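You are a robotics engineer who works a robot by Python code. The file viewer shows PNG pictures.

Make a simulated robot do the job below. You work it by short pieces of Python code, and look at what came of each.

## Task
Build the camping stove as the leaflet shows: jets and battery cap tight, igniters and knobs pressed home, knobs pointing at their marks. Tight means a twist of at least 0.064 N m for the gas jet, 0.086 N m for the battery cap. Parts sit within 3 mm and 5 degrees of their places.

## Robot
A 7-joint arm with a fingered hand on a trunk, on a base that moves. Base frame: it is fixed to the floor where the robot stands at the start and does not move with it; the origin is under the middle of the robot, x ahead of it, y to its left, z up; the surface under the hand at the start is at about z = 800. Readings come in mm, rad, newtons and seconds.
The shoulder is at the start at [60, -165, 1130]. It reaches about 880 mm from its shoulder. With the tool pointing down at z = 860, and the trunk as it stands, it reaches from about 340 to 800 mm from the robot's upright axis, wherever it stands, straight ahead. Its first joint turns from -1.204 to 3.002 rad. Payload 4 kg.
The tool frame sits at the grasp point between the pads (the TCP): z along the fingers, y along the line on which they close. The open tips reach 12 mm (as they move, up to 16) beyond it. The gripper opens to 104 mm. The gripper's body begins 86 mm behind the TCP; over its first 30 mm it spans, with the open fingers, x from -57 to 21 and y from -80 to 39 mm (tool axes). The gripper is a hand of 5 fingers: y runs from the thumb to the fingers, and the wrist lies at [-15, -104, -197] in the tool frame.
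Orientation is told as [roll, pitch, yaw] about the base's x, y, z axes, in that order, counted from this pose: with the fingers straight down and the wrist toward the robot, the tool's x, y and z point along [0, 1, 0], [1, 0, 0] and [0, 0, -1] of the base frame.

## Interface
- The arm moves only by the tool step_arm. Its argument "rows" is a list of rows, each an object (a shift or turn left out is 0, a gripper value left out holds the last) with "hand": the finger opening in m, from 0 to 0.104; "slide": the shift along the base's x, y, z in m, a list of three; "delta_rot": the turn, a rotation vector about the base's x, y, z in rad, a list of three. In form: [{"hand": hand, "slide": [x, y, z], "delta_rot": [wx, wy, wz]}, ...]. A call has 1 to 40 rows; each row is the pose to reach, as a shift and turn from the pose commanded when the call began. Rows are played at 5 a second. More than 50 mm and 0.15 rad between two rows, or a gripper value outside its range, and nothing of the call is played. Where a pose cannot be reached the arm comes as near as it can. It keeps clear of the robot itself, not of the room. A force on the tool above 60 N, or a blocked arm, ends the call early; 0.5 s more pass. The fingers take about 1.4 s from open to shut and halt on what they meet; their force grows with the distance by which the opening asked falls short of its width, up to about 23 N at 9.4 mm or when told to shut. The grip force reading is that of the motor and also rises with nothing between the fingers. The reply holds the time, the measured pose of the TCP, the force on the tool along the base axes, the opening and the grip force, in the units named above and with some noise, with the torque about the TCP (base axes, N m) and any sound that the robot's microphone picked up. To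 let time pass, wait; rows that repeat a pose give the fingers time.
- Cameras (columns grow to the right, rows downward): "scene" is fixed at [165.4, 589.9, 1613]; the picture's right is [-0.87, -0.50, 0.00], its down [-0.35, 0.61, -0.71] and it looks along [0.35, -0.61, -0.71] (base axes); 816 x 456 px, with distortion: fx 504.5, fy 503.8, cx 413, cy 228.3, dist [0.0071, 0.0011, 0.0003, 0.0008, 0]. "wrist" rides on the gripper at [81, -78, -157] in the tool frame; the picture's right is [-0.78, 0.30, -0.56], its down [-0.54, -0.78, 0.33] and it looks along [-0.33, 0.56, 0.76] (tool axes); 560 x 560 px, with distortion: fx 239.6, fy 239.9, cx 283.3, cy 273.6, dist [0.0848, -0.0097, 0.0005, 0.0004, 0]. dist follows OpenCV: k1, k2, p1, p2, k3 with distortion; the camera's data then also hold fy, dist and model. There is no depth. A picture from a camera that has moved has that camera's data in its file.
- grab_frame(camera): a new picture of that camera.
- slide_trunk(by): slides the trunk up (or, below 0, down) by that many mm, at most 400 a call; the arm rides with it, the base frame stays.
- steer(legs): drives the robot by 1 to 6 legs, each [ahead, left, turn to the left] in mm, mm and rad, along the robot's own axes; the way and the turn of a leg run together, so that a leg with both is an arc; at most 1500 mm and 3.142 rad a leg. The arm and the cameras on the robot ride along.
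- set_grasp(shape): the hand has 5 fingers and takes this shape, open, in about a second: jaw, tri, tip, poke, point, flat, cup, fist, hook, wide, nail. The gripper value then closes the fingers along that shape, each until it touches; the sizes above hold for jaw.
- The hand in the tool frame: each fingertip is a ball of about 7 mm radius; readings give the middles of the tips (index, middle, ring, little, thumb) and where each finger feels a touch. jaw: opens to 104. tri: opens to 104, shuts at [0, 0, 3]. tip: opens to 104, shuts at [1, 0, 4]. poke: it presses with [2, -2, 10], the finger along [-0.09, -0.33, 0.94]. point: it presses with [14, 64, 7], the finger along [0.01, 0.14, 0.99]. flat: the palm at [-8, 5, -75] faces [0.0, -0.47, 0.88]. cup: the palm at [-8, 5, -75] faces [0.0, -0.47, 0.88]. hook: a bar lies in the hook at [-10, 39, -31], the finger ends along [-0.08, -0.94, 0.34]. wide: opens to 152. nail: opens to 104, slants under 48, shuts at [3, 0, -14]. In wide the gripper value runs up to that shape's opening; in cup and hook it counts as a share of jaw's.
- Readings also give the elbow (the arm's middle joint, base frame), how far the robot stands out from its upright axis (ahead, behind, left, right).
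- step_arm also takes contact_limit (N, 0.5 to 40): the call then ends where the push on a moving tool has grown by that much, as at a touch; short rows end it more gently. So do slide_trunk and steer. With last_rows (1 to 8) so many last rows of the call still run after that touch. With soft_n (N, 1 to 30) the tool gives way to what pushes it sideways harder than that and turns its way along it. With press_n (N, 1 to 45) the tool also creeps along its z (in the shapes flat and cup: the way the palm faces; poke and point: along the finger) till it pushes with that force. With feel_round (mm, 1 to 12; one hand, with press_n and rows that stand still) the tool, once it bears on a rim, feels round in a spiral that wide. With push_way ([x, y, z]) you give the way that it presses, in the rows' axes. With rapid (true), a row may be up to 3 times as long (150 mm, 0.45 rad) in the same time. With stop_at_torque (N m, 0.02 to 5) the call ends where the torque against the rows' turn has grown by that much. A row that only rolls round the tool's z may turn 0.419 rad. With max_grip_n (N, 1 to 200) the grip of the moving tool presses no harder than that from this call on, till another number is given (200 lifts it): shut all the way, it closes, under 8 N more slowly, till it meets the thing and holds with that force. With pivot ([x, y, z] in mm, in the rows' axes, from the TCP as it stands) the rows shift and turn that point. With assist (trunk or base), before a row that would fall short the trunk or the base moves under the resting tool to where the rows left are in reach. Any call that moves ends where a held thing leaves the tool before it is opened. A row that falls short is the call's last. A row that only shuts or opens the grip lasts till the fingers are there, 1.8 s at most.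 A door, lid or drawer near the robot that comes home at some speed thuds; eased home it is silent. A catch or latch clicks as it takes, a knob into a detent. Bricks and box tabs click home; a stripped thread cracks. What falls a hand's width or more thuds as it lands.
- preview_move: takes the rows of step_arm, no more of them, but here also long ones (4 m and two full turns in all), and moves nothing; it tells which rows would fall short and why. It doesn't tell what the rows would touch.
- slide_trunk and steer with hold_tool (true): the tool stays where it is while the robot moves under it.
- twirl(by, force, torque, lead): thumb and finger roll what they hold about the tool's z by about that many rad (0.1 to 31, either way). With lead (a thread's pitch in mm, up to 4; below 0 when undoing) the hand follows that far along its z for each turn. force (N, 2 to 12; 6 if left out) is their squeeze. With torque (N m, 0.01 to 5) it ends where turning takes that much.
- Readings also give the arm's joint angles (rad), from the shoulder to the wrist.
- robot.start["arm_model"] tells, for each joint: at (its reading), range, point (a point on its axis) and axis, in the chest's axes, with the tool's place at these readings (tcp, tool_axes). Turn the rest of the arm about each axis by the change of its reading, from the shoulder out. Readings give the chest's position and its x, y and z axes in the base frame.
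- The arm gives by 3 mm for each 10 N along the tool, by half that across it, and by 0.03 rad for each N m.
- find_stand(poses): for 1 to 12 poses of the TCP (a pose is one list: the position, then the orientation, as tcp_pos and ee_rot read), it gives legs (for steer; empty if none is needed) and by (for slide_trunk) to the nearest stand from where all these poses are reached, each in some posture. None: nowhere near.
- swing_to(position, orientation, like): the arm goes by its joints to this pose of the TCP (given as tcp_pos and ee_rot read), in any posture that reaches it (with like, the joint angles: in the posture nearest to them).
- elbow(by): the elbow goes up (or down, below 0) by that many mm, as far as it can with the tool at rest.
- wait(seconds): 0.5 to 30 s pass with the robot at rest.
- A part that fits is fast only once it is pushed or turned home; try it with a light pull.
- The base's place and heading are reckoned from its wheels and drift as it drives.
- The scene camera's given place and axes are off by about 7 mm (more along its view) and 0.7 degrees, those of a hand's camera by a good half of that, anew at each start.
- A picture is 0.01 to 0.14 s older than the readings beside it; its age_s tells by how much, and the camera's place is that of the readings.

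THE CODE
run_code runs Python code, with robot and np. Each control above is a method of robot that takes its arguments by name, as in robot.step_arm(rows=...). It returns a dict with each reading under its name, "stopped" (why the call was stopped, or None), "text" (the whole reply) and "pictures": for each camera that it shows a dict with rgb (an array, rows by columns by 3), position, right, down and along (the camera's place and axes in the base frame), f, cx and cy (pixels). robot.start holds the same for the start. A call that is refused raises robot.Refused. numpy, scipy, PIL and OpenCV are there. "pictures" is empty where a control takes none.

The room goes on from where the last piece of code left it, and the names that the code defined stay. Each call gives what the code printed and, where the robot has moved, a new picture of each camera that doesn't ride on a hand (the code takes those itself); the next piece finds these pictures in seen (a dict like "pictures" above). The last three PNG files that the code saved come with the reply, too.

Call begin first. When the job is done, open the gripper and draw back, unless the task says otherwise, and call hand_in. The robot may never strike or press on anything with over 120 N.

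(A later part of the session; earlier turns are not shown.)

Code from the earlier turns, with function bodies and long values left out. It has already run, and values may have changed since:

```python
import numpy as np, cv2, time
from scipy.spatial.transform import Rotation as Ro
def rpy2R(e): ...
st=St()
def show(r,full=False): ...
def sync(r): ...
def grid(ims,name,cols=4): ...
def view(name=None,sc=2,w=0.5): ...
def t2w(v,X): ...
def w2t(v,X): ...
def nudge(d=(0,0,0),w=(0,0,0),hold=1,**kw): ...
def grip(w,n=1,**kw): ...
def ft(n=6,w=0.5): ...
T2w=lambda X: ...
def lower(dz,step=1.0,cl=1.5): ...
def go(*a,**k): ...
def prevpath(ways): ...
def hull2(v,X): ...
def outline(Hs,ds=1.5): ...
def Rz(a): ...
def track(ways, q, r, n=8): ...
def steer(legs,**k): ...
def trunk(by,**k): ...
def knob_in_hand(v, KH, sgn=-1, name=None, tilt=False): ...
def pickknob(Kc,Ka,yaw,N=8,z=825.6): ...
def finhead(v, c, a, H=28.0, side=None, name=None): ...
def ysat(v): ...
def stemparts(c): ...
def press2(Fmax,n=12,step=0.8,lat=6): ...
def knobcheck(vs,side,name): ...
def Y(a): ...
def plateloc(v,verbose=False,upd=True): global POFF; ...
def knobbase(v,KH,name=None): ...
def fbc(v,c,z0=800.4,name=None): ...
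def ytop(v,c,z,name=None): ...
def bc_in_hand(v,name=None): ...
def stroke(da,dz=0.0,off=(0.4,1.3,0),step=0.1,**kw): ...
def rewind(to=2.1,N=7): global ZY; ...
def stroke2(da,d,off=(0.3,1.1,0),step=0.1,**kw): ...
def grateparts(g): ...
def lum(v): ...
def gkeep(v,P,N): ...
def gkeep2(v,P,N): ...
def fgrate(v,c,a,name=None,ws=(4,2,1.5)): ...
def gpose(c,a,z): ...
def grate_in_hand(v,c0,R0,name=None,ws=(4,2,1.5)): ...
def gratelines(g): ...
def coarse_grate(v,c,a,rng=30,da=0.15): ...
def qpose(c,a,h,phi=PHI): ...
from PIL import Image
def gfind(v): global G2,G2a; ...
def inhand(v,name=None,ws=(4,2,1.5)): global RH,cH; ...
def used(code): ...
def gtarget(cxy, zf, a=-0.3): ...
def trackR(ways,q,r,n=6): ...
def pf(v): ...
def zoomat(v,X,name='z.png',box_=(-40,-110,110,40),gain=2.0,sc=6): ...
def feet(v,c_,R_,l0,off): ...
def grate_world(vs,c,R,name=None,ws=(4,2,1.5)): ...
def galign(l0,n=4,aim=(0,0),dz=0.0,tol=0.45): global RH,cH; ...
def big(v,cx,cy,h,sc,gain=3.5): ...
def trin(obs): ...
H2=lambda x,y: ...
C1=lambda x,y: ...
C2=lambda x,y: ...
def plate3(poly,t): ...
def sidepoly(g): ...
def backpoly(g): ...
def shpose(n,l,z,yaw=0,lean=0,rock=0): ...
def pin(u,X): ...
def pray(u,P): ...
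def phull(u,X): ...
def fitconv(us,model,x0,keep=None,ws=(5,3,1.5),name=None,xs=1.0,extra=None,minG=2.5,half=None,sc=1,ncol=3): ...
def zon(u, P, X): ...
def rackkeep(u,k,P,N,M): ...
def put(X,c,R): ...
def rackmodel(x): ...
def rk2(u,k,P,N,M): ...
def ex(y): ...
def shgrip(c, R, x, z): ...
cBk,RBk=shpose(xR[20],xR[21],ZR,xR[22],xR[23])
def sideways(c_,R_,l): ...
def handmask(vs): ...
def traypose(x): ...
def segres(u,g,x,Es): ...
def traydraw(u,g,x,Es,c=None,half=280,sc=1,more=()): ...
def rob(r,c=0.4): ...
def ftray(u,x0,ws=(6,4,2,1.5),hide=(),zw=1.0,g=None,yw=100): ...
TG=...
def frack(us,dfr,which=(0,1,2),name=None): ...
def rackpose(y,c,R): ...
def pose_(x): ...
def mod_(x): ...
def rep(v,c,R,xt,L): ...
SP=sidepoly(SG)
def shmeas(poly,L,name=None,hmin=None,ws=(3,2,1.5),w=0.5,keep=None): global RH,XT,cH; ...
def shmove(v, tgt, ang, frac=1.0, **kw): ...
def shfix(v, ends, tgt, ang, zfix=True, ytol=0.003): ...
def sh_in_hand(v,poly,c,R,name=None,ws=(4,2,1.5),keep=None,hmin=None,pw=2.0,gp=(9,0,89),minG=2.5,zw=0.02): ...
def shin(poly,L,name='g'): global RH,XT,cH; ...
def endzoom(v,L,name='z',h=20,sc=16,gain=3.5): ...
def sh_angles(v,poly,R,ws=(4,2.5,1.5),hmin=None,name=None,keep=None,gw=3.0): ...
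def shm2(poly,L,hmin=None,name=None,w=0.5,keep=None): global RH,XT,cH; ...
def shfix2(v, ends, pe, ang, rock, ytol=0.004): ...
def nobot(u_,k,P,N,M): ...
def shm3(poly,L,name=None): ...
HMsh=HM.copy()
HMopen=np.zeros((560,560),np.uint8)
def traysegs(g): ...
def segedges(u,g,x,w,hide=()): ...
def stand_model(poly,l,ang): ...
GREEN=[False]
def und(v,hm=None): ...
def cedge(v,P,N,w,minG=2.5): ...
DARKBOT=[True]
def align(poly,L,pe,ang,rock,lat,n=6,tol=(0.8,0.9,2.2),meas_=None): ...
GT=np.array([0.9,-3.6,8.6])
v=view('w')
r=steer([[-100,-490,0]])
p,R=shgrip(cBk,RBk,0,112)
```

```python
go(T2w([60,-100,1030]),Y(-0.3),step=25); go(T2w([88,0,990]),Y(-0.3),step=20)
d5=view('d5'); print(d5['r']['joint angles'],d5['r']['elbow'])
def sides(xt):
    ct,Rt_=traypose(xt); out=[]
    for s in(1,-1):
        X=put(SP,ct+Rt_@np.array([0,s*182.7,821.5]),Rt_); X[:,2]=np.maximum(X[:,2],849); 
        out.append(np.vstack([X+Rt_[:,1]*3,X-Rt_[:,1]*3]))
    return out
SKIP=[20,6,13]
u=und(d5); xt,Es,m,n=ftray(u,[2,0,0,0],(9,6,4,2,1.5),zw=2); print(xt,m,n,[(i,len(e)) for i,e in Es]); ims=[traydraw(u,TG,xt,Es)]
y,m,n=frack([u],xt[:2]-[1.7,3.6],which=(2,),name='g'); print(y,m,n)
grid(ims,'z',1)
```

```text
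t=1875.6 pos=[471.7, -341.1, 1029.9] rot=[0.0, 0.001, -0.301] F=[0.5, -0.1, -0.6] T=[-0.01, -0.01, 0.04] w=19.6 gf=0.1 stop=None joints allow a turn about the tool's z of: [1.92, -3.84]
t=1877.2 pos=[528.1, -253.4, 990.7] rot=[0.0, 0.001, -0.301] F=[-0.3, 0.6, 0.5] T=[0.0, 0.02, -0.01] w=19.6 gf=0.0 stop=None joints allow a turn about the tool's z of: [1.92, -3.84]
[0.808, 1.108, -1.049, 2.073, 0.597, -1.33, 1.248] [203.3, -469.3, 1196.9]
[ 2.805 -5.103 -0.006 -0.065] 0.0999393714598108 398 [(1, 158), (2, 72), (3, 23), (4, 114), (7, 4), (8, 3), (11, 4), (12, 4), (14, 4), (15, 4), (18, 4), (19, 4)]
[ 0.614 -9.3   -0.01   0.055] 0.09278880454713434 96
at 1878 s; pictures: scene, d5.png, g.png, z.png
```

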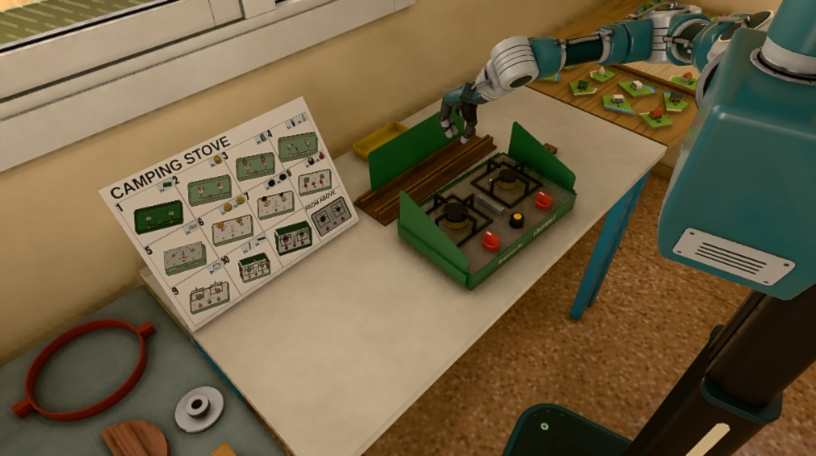

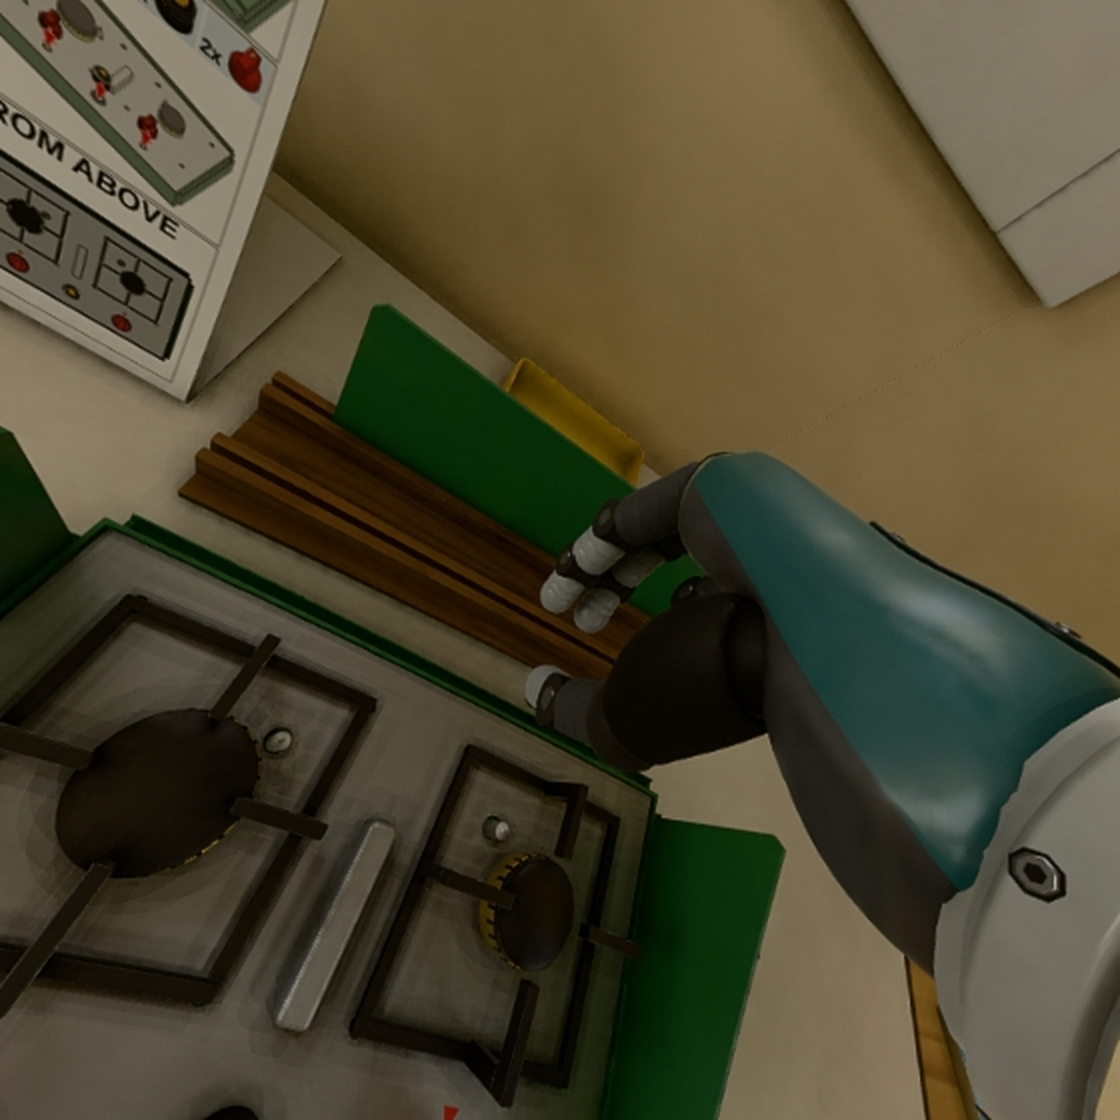

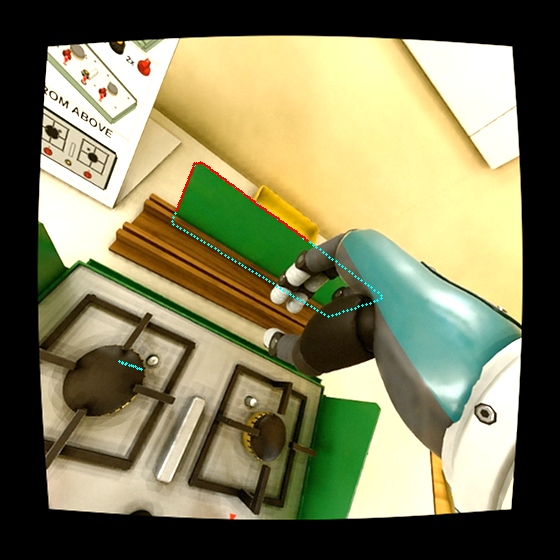

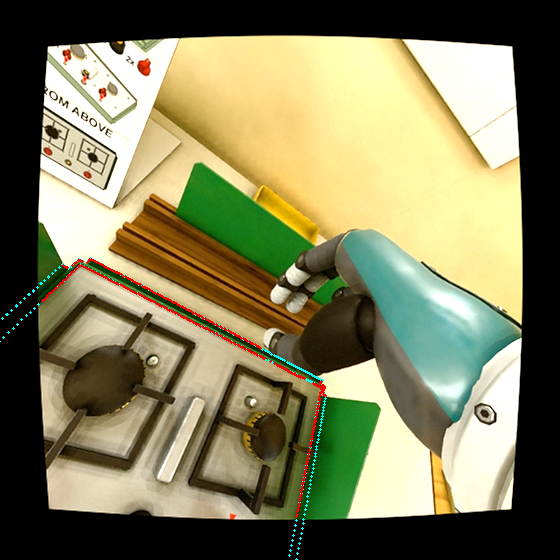

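```python
XT=xt.copy()
cw,Rw=rackpose(y,cBk,RBk); p,R=shgrip(cw,Rw,0,110); up=R@np.array([0,0,-1.])
go(p+up*70,R,step=20,hand=20)
r=go(p+up*36,R,step=8)
v=view(); y2,m,n=frack([und(v)],y[:2],which=(2,),name='z'); print(y2,m,n,v['r']['joint angles'])
r=go(p+up*18,R,step=3,contact_limit=2.5)
v=view('w'); y2,m,n=frack([und(v)],y[:2],which=(2,),name='z'); print(y2,m,n,v['r']['mean force'])
for yy in(y,y2):
    cw,Rw=rackpose(yy,cBk,RBk); print(w2t(v,cw+Rw@np.array([0,0,130.5])))
```

```text
t=1879.8 pos=[662.4, -325.1, 989.6] rot=[-0.006, 0.057, -0.26] F=[0.2, 0.3, 0.4] T=[0.04, 0.0, 0.0] w=19.6 gf=0.1 stop=None joints allow a turn about the tool's z of: [1.92, -1.571]
t=1881.2 pos=[660.9, -324.1, 955.8] rot=[-0.006, 0.055, -0.26] F=[-0.7, 0.8, 0.4] T=[-0.02, 0.0, -0.02] w=19.6 gf=0.1 stop=None joints allow a turn about the tool's z of: [1.745, -1.571]
[ 1.719 -8.974 -0.005 -0.497] 0.09500433833740374 185 [0.948, 0.888, -1.044, 1.414, 0.78, -1.089, 0.792]
t=1883.2 pos=[659.4, -323.3, 937.6] rot=[-0.008, 0.055, -0.261] F=[-0.5, -0.6, 0.1] T=[-0.01, 0.0, 0.03] w=19.6 gf=0.0 stop=None joints allow a turn about the tool's z of: [1.745, -1.571]
[ 1.46  -8.273 -0.008  0.297] 0.10442682373984269 185 [-0.26, 0.17, 0.07]
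[-2.42  -0.765  0.694]
[-1.117 -0.223  0.414]
at 1884 s; pictures: scene, w.png, z.png
```

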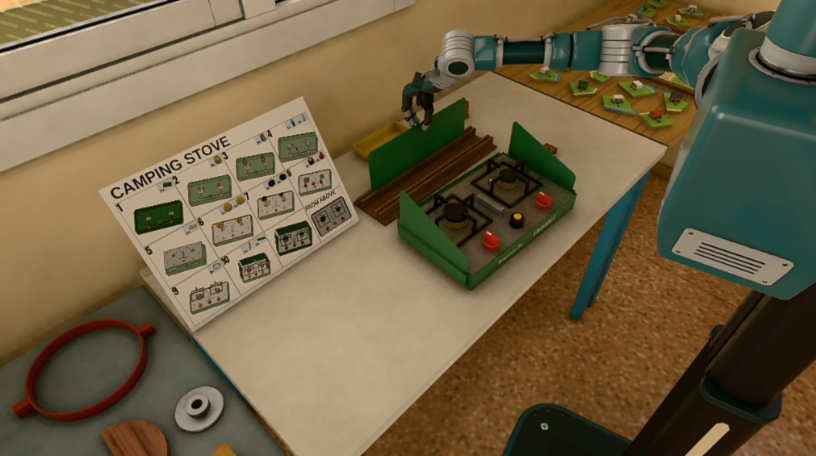

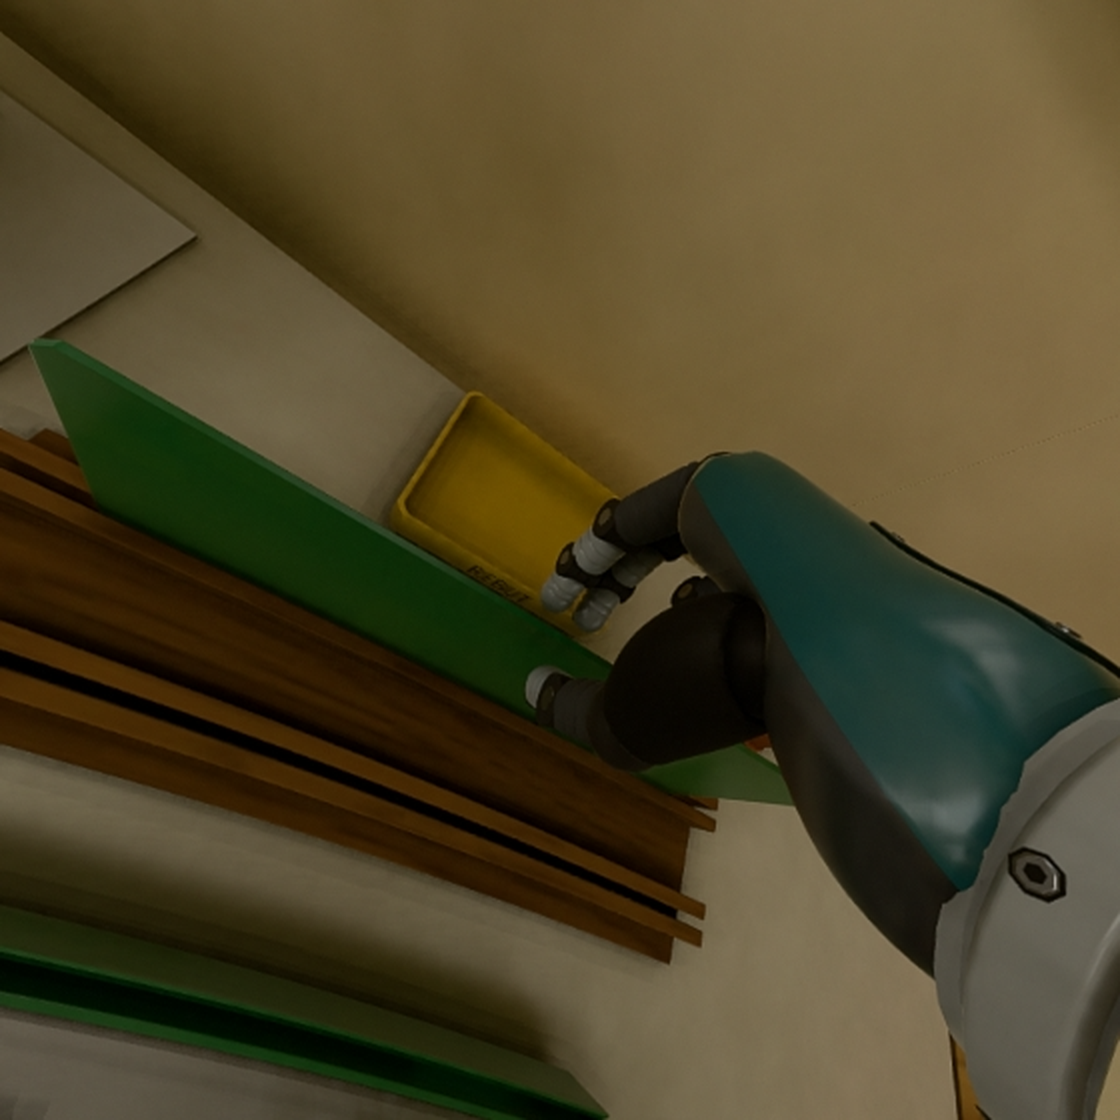

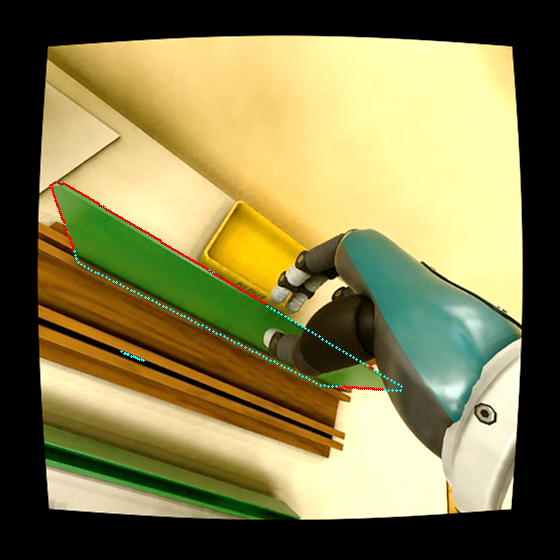

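```python
r=go(p-R[:,0]*1.5-up*1.0,R,step=2.5,contact_limit=2.5)
v=view(); y2,m,n=frack([und(v)],y2[:2],which=(2,)); print(y2,m,n,v['r']['mean force'])
cw,Rw=rackpose(y2,cBk,RBk)
BP=backpoly([339.8,128.8,6,3]); GP=(0,0,108.3)
cw=cw+Rw@np.array([0,0,1.7])
cH=np.array(w2t(v,cw)).reshape(3); RH=v['Rt'].T@Rw; g_=cH+RH@np.array(GP); print('grip point in tool',g_,Ro.from_matrix(RH@np.diag([1,-1,-1.])).as_rotvec())
if abs(g_[1]+0.6)>1.0: r=nudge(v['Rt'][:,1]*(g_[1]+0.6)); show(r)
r=grip(10,1,max_grip_n=18)
r=grip(0,3,max_grip_n=18); print(r['fingertips'],r.get('touch'))
assert sum(t is not None for t in r['touch'])==3
sync(st.last); pg=st.p.copy(); HM=HMsh
r=go(pg+up*10,step=2,contact_limit=7)
GREEN[0]=True; DARKBOT[0]=False
for i in range(2):
    v=view('w',w=1.0); T_=np.array([t for t in v['r']['touch'] if t]); YP=(T_[:2,1].mean()+T_[2,1])/2
    if i==0: cH=np.array([g_[0],YP,g_[2]])-RH@np.array(GP)
    cH,RH,x,m,n=sh_in_hand(v,BP,cH,RH,'g',(8,5,3,2,1.5),hmin=838,gp=GP); print(m,n,cH+RH@np.array(GP),Ro.from_matrix(RH@np.diag([1,-1,-1.])).as_rotvec(),v['r']['touch'],v['r']['mean force'])
```

```text
t=1885.7 pos=[656.7, -324.7, 919.2] rot=[-0.007, 0.056, -0.262] F=[-0.3, 0.0, 0.9] T=[0.0, 0.01, 0.01] w=19.6 gf=0.0 stop=None joints allow a turn about the tool's z of: [1.745, -1.396]
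[ 0.805 -8.627 -0.006  0.262] 0.09894526268647041 185 [0.04, 0.02, 0.13]
grip point in tool [ 0.663 -0.269  2.384] [ 0.002  0.006 -0.005]
t=1887.1 pos=[656.7, -324.9, 919.4] rot=[-0.006, 0.057, -0.261] F=[0.1, -0.3, 0.3] T=[0.03, 0.01, -0.01] w=10.9 gf=0.0 stop=None mean force: [-0.1, 0.16, -0.05] | joints allow a turn about the tool's z of: [1.745, -1.396]
t=1889.1 pos=[656.7, -325.0, 918.7] rot=[-0.006, 0.057, -0.261] F=[1.0, 0.4, 0.2] T=[-0.02, -0.02, -0.01] w=0.1 gf=18.0 stop=None mean force: [0.03, 0.03, 0.03] | touch: [[8.0, 1.5, 3.6], [-8.5, 0.8, 4.3], -, -, [0.5, -2.1, 1.9]] | joints allow a turn about the tool's z of: [1.745, -1.396]
[[8.9, 5.7, 3.7], [-9.2, 6.1, 3.8], [-25.3, -5.9, -63.9], [-36.6, -7.5, -70.0], [-0.2, -6.8, 2.5]] [[8.0, 1.5, 3.6], [-8.5, 0.8, 4.3], None, None, [0.5, -2.1, 1.9]]
t=1890.9 pos=[658.2, -324.0, 930.4] rot=[-0.007, 0.054, -0.263] F=[-0.6, 0.6, -2.0] T=[-0.01, 0.0, -0.02] w=0.1 gf=18.3 stop=None touch: [[7.9, 1.4, 4.3], [-8.4, 0.8, 4.6], -, -, [-0.7, -1.8, 3.1]] | joints allow a turn about the tool's z of: [1.745, -1.396]
0.09628299458569144 254 [ 1.45  -0.125  2.866] [ 0.009  0.006 -0.003] [[7.9, 1.2, 4.6], [-8.4, 0.8, 4.6], None, None, [-0.9, -1.6, 3.2]] [0.19, 0.39, -1.76]
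0.09981551499155117 254 [ 0.615 -0.468  2.179] [ 0.006  0.009 -0.005] [[8.2, 1.0, 4.2], [-8.3, 0.8, 4.4], None, None, [0.8, -2.3, 2.9]] [0.0, 0.11, -2.07]
at 1893 s; pictures: scene, w.png, g.png
```

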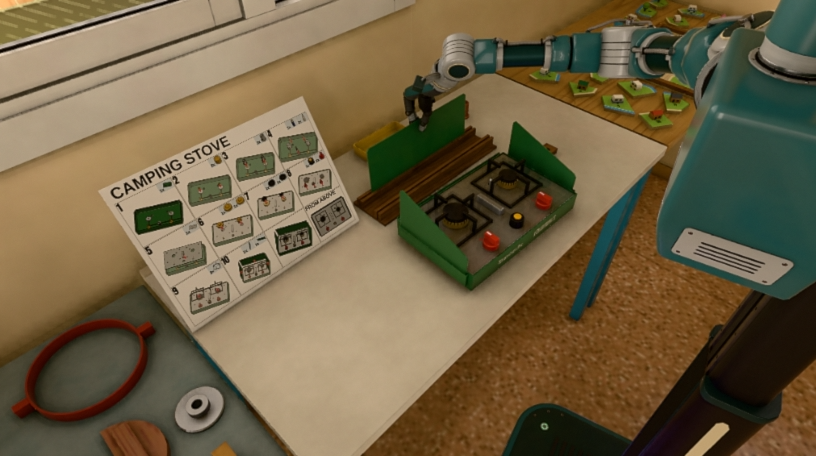

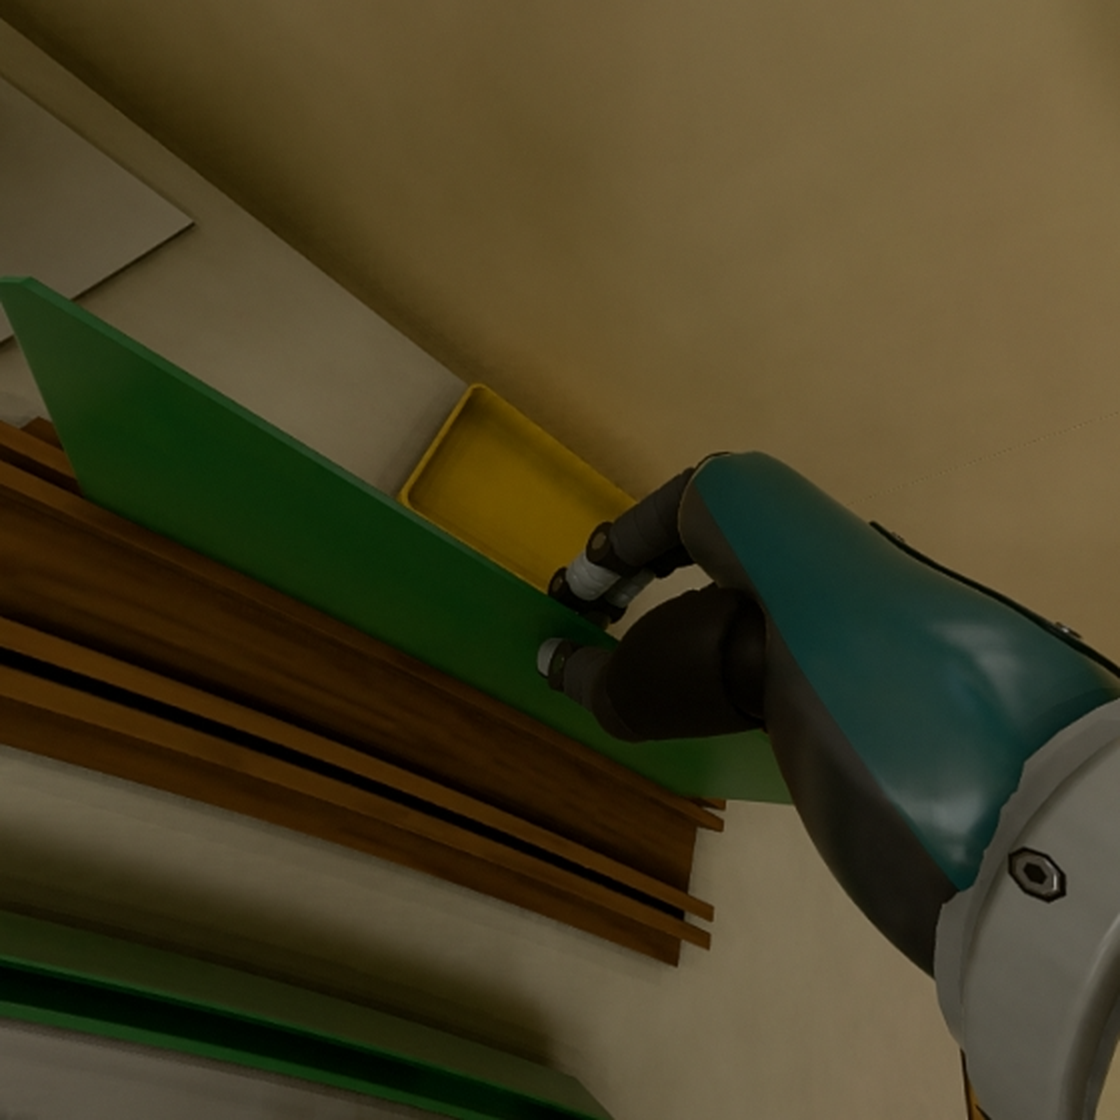

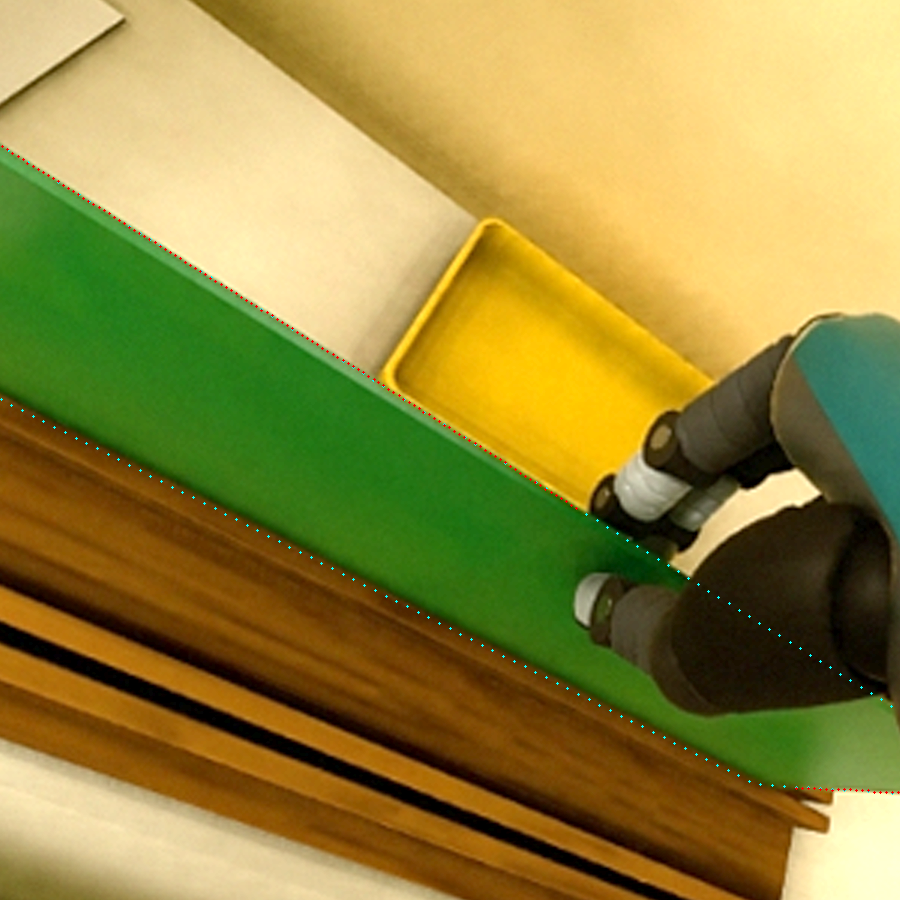

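```python
r=go(pg+up*34,step=4,contact_limit=5); assert not r['stopped']
go(pg+[0,0,66],step=8)
ct,Rt_=traypose(XT)
go(Rt_@np.array([145,0,985])+ct,Y(-0.306),step=8,rstep=0.02)
r=grip(0,2,max_grip_n=12)
vA=view('w',w=1.0); print(vA['r']['touch'],vA['r']['mean force'])
T_=np.array([t for t in vA['r']['touch'] if t]); YP=(T_[:2,1].mean()+T_[2,1])/2
def wide(v,name,more=()):
    u=und(v); Xw=t2w(v,put(BP,cH,RH)); P=outline([phull(u,Xw)],4)[0]
    Image.fromarray(traydraw(u,TG,XT,[],np.array([225,290]),195,3,[(P,(255,255,0))])).save(name+'.png')
cH,RH,x,m,n=sh_in_hand(vA,BP,cH,RH,None,(12,8,5,3,2,1.5),gp=GP); print(m,n,cH+RH@np.array(GP),Ro.from_matrix(RH@np.diag([1,-1,-1.])).as_rotvec())
ends,upv=rep(vA,cH,RH,XT,339.8); wide(vA,'g')
```

```text
t=1894.8 pos=[657.4, -325.0, 952.2] rot=[-0.008, 0.056, -0.264] F=[0.1, 0.2, -2.4] T=[0.03, 0.01, 0.02] w=0.1 gf=18.0 stop=None touch: [[9.1, 1.4, 4.4], [-8.5, 0.7, 3.8], -, -, [-0.4, -2.1, 2.8]] | joints allow a turn about the tool's z of: [1.745, -1.571]
t=1896.1 pos=[656.5, -323.7, 984.8] rot=[-0.006, 0.054, -0.262] F=[-0.8, -0.2, -2.5] T=[-0.02, -0.03, 0.02] w=0.1 gf=17.6 stop=None touch: [[8.6, 1.3, 4.4], [-8.0, 1.2, 3.2], -, -, [-0.4, -2.2, 3.9]] | joints allow a turn about the tool's z of: [1.92, -1.571]
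t=1899.2 pos=[562.7, -270.0, 984.8] rot=[0.001, 0.003, -0.308] F=[0.4, 0.5, -2.3] T=[0.02, -0.05, 0.0] w=0.1 gf=18.2 stop=None touch: [[9.5, 1.3, 3.5], [-8.1, 1.0, 3.0], -, -, [1.1, -1.2, 3.6]] | joints allow a turn about the tool's z of: [2.094, -3.665]
t=1900.1 pos=[562.3, -270.1, 985.2] rot=[0.007, 0.0, -0.306] F=[-0.5, 0.1, -2.4] T=[0.0, 0.01, 0.03] w=0.1 gf=12.2 stop=None mean force: [0.02, 0.35, -1.73] | touch: [[9.3, 1.3, 3.9], [-9.7, 0.8, 3.2], -, -, [-0.5, -1.4, 3.5]] | joints allow a turn about the tool's z of: [2.094, -3.665]
[[10.3, 1.1, 3.7], [-10.3, 1.3, 4.1], None, None, [0.9, -2.2, 3.2]] [0.1, -0.12, -2.2]
0.0948945372175114 404 [ 0.668 -0.505  0.965] [ 0.06   0.018 -0.025]
  +end [134.056 173.442 881.311]  -end [ 142.488 -166.137  872.427]  up [ 0.059 -0.025  0.998]
at 1901 s; pictures: scene, w.png, g.png
```

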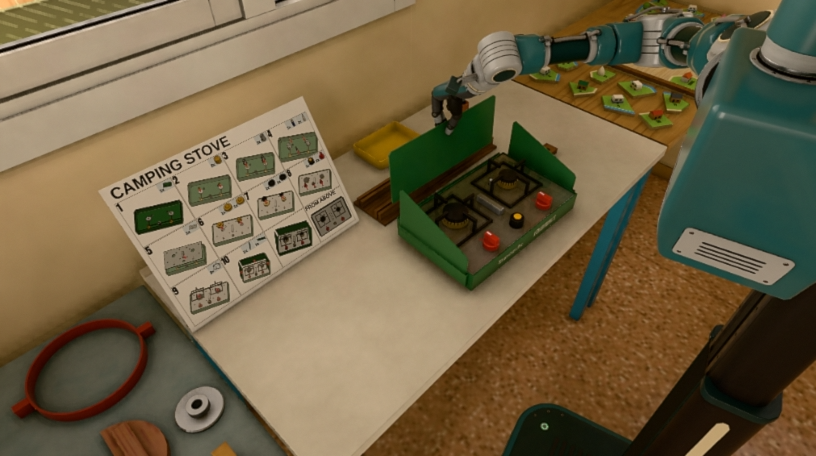

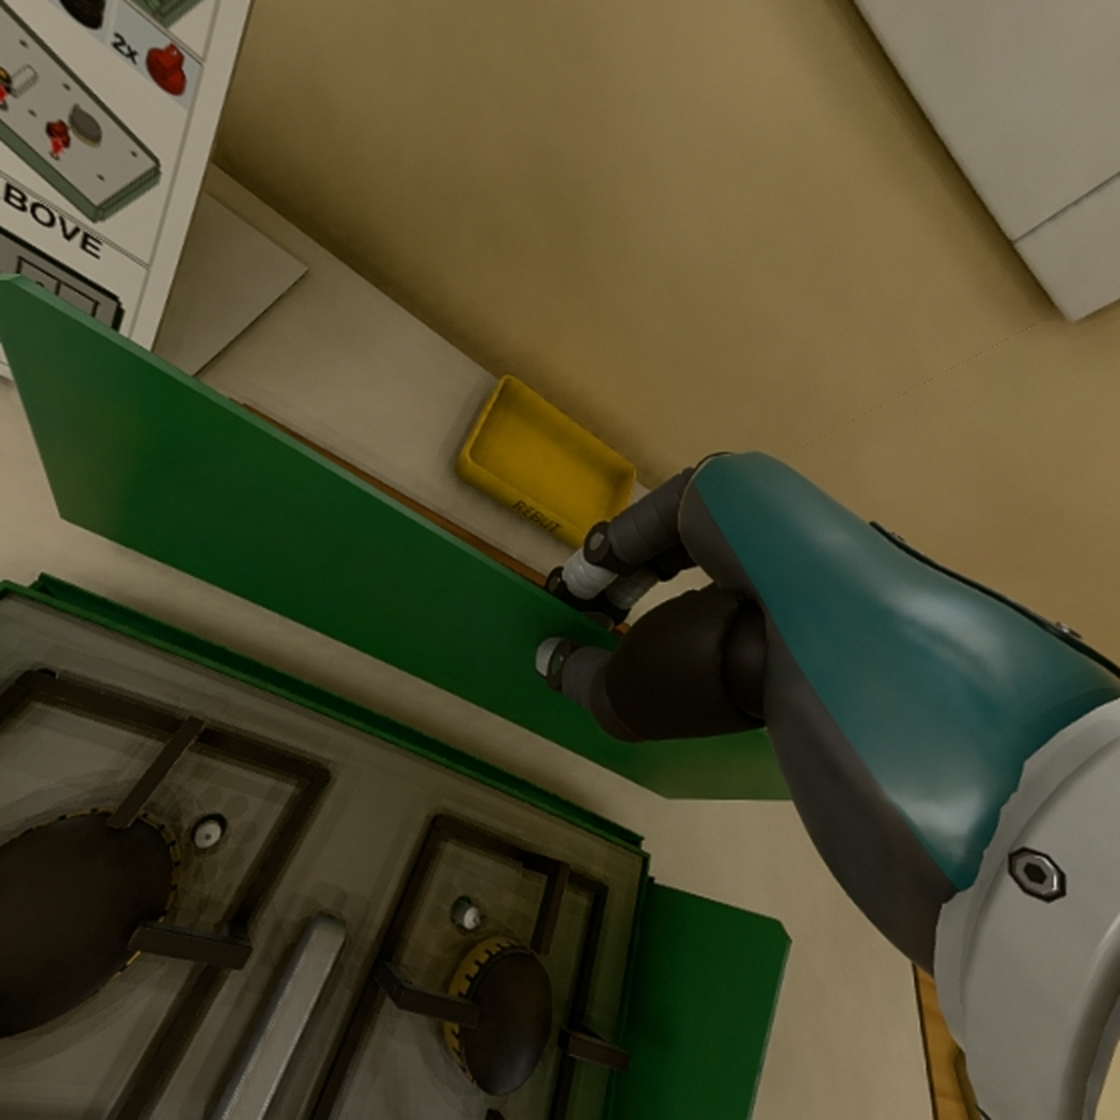

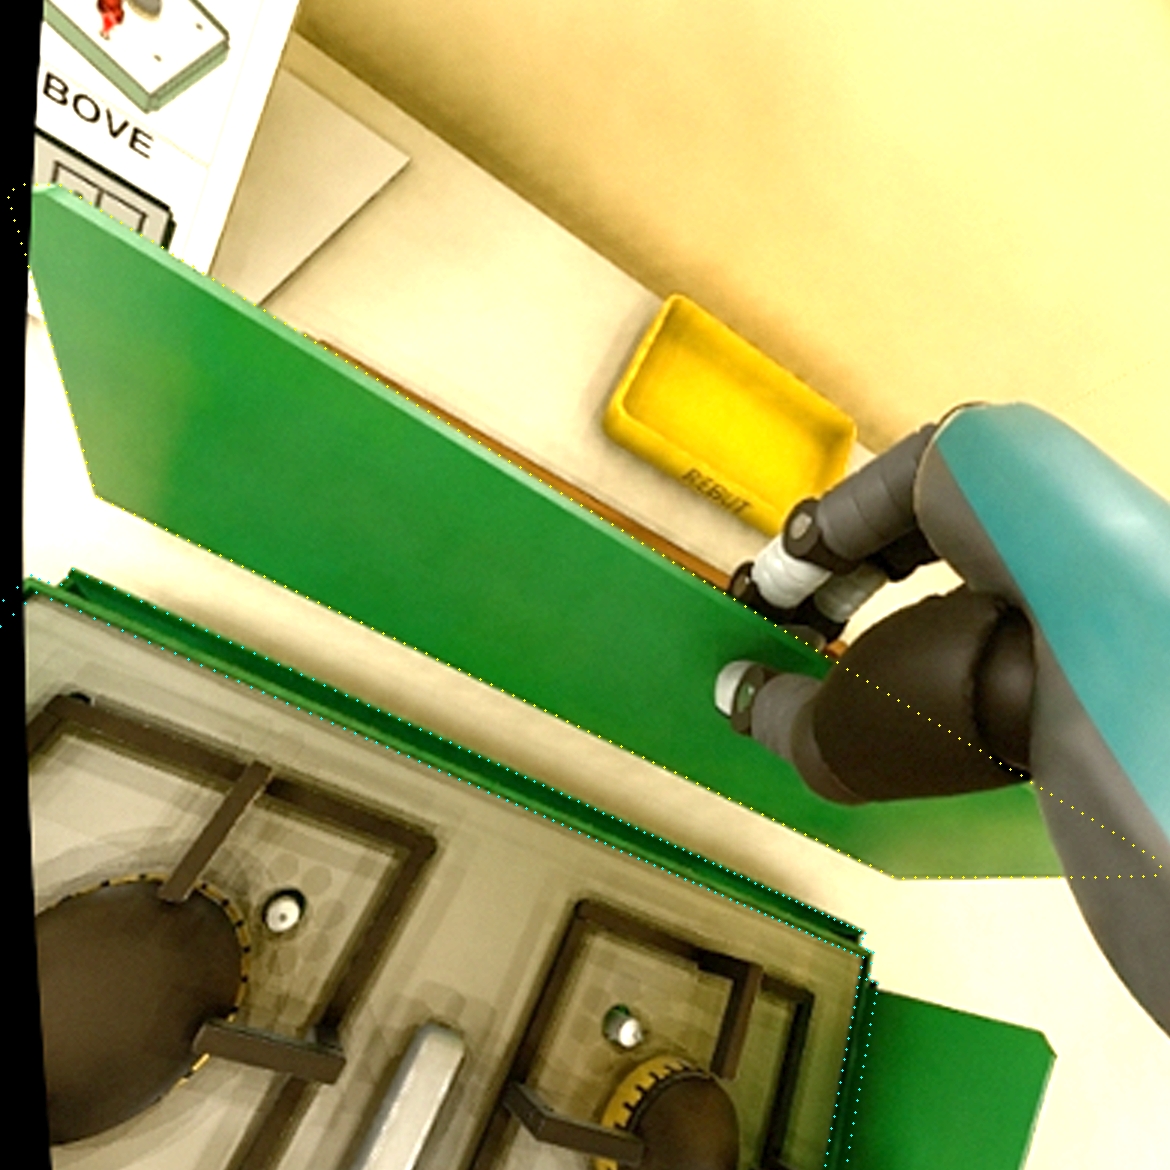

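```python
GT=cH+RH@np.array(GP); GT[2]=1.5
DARKBOT[0]=False
v,ends,upv=shm2(BP,339.8)
ct,Rt_=traypose(XT)
Rd=Rt_@Rz(np.pi/2)@Ro.from_rotvec([-0.01,0.04,0]).as_matrix(); print(Rt_.T@Rd)
cd=Rt_@np.array([115,169,861])+ct-Rd@np.array([169.9,0,0])
Rtool=Rd@RH.T; ptool=cd-Rtool@cH
d=ptool-v['p']; w=Ro.from_matrix(Rtool@v['Rt'].T).as_rotvec(); print(d,w)
sync(st.last); Rn_=Ro.from_rotvec(w).as_matrix()@st.R; pt_=st.p+d
go(pt_+Rt_@np.array([8,0,6]),Rn_,step=5,rstep=0.015)
v,ends,upv=shm2(BP,339.8); wide(v,'g0')
d,w=shfix2(v,ends,[114.5,169.3,859],np.pi/2,0.04,0.005); print(d,w)
sync(st.last); r=go(st.p+d,Ro.from_rotvec(w).as_matrix()@st.R,step=3,rstep=0.015,contact_limit=2.5)
v,ends,upv=shm2(BP,339.8); wide(v,'g'); endzoom(v,339.8)
```

```text
dx [ 0.052  0.075 -0.214] rot [ 0.061  0.024 -0.024] 0.09 405 tray [ 3.114 -4.792 -0.005 -0.147] 0.2 F [-0.63, 0.15, -2.15]
  +end [134.198 173.626 882.232]  -end [ 142.001 -165.902  871.077]  up [ 0.059 -0.031  0.998]
[[ 0.    -1.    -0.01 ]
 [ 0.999 -0.     0.04 ]
 [-0.04  -0.01   0.999]]
[-28.373  12.286  -8.632] [-0.09  -0.045 -0.023]
t=1903.4 pos=[541.0, -258.4, 983.0] rot=[-0.064, -0.069, -0.325] F=[0.0, 0.8, -1.9] T=[-0.03, 0.01, -0.02] w=0.1 gf=12.4 stop=None touch: [[9.9, 1.4, 4.1], [-9.9, 2.0, 4.4], -, -, [0.0, -2.5, 2.9]] | joints allow a turn about the tool's z of: [1.745, -4.014]
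dx [-0.019  0.153 -0.158] rot [ 0.086  0.035 -0.033] 0.1 401 tray [ 2.514 -4.902 -0.005 -0.025] 0.1 F [0.0, 0.33, -2.12]
  +end [117.899 171.407 868.739]  -end [ 121.097 -168.232  878.717]  up [0.018 0.03  0.999]
[-5.009  0.626 -7.968] [-0.01   0.003 -0.009]
t=1905.1 pos=[536.9, -256.5, 974.8] rot=[-0.075, -0.069, -0.334] F=[0.1, -0.7, -1.7] T=[0.02, -0.04, 0.03] w=0.1 gf=12.4 stop=None touch: [[8.9, 1.6, 2.8], [-9.9, 1.7, 3.9], -, -, [-0.4, -2.4, 3.3]] | joints allow a turn about the tool's z of: [1.745, -4.014]
dx [ 0.063  0.355 -0.526] rot [ 0.083  0.035 -0.041] 0.15 324 tray [ 2.85  -4.1   -0.004 -0.211] 0.12 F [-0.14, -0.2, -1.96]
  +end [114.493 169.611 859.277]  -end [ 116.684 -169.893  873.283]  up [0.017 0.041 0.999]
at 1906 s; pictures: scene, g0.png, g.png, z.png
```

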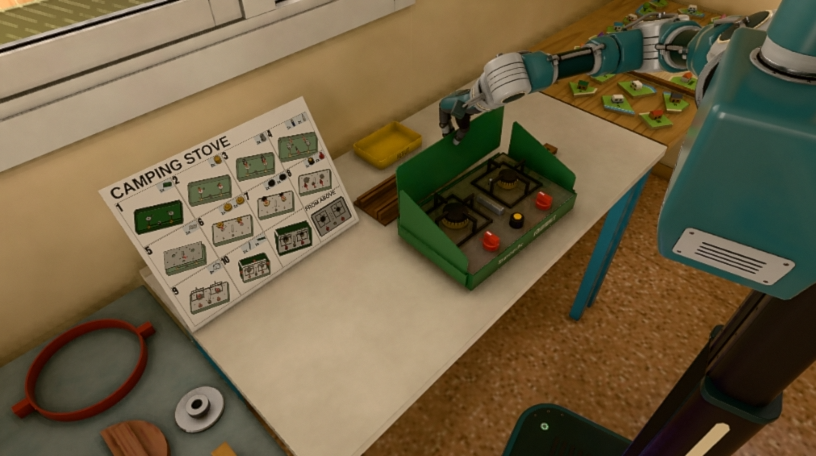

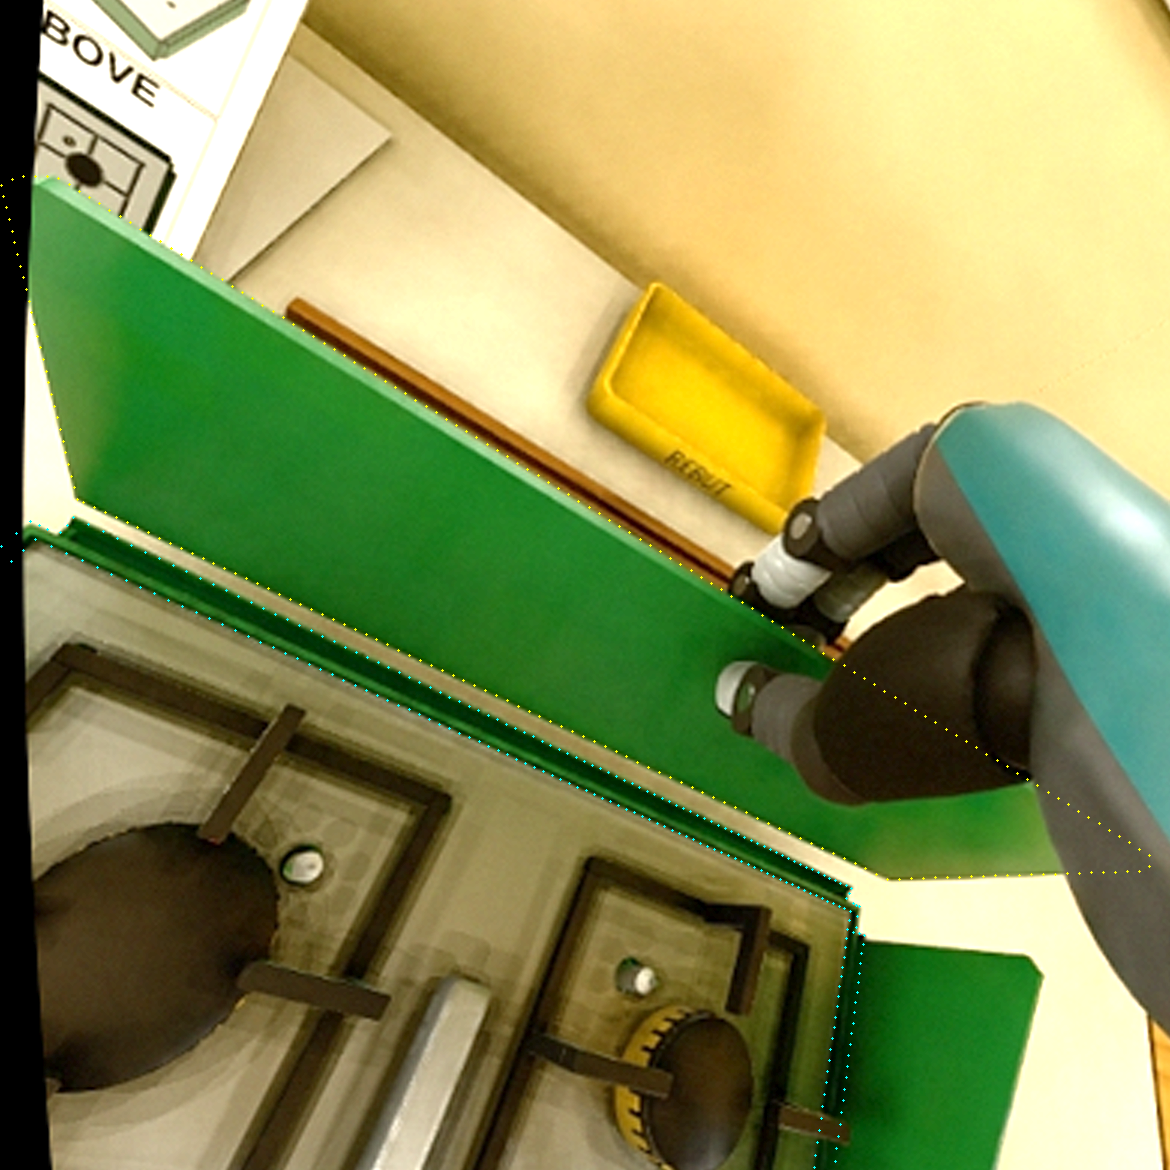

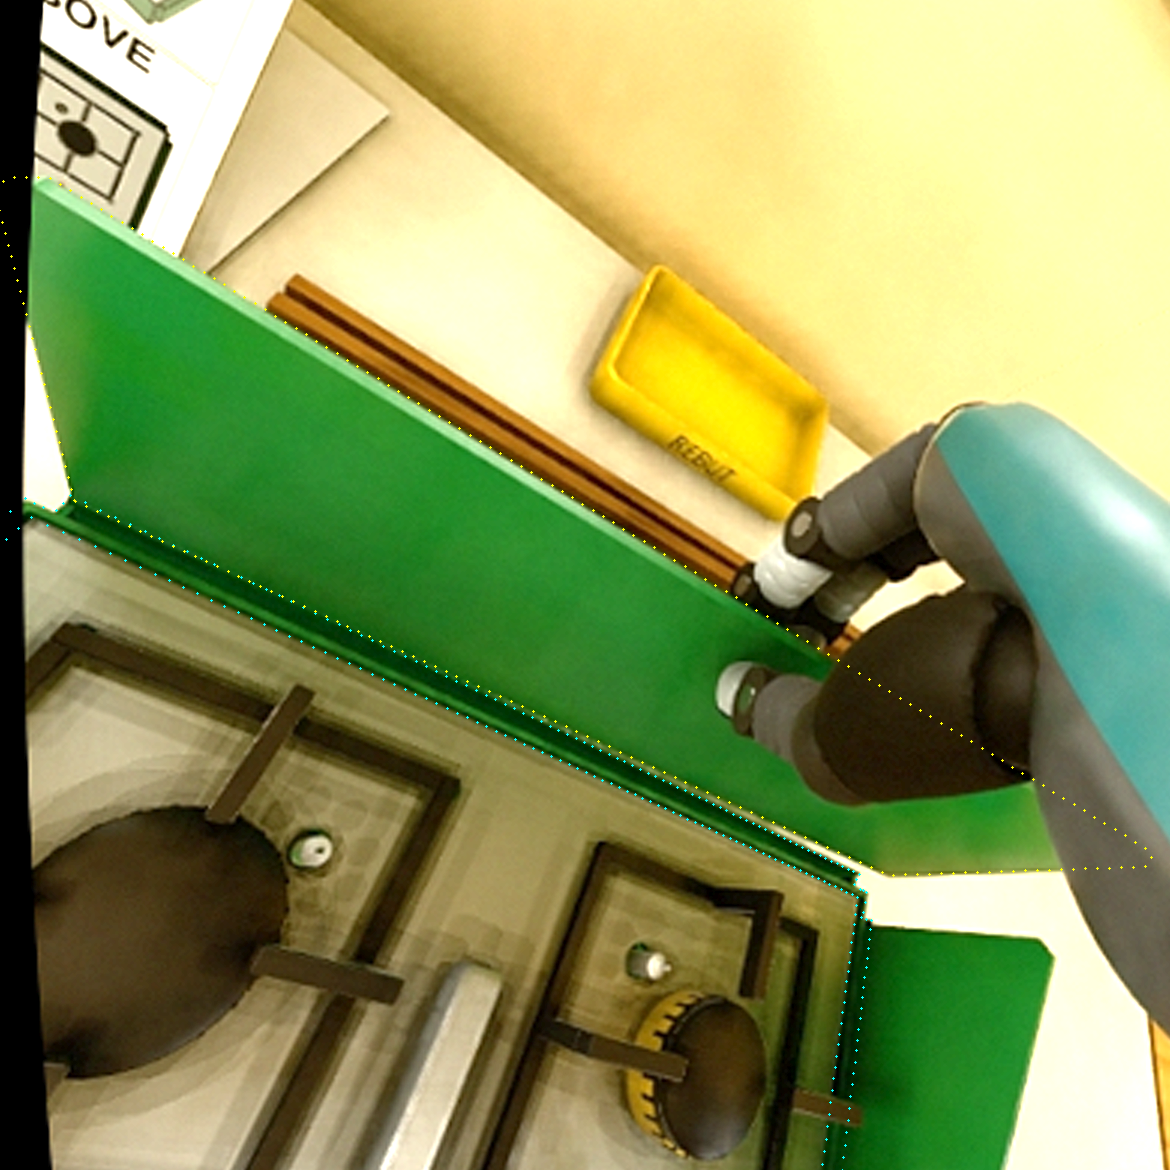

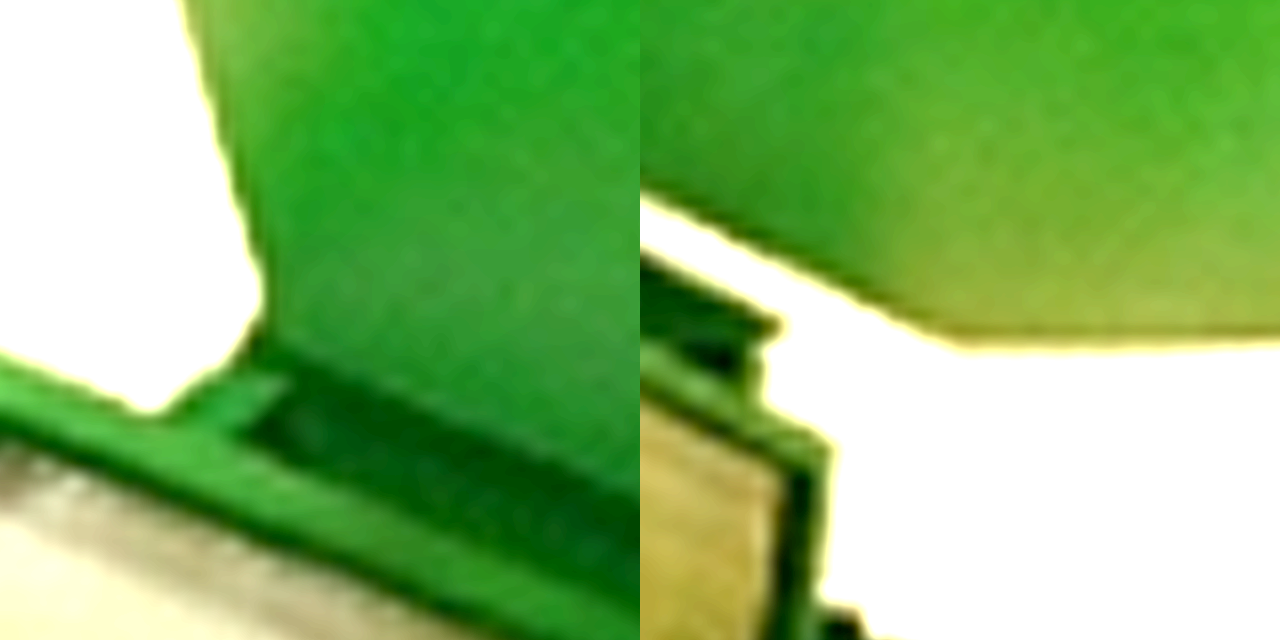

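```python
import inspect
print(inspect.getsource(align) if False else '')
show(st.last) if False else None
v,ends,ok=align(BP,339.8,[113.2,169.5,854],np.pi/2,0.04,0,meas_=shm2)
print(ok, ends)
endzoom(v,339.8)
wide(v,'g')
```

```text
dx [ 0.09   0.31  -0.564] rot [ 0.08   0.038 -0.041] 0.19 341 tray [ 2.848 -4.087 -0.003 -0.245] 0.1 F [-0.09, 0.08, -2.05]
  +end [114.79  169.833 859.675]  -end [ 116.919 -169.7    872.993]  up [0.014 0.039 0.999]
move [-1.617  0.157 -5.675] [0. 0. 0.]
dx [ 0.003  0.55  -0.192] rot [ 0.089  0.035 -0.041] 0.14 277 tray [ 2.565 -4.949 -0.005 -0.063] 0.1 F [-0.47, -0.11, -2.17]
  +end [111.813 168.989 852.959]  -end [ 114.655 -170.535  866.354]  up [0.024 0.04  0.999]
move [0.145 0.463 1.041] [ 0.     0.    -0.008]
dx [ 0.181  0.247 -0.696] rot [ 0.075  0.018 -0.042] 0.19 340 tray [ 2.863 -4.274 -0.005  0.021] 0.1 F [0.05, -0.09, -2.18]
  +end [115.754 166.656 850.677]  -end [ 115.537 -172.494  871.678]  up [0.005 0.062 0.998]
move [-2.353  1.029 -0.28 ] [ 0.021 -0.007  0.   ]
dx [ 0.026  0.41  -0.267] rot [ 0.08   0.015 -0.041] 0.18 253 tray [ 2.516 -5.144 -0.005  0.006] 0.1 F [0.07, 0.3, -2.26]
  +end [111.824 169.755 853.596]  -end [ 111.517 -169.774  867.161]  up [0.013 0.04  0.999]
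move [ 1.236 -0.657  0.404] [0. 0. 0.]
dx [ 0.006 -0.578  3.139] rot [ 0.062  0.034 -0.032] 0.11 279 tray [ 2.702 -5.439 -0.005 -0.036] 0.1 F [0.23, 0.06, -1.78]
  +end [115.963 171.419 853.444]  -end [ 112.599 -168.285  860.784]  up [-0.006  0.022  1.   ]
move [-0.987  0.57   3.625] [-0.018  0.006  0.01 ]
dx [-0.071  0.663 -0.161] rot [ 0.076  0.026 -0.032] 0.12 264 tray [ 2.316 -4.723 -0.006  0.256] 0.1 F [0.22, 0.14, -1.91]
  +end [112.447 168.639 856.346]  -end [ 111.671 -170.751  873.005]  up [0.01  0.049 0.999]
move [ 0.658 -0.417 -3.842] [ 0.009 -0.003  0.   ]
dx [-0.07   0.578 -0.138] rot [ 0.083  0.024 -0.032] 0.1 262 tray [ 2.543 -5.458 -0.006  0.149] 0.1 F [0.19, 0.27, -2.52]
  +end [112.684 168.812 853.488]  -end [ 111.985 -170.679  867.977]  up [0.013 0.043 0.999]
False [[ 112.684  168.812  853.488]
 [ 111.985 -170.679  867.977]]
at 1913 s; pictures: scene, z.png, g.png
```

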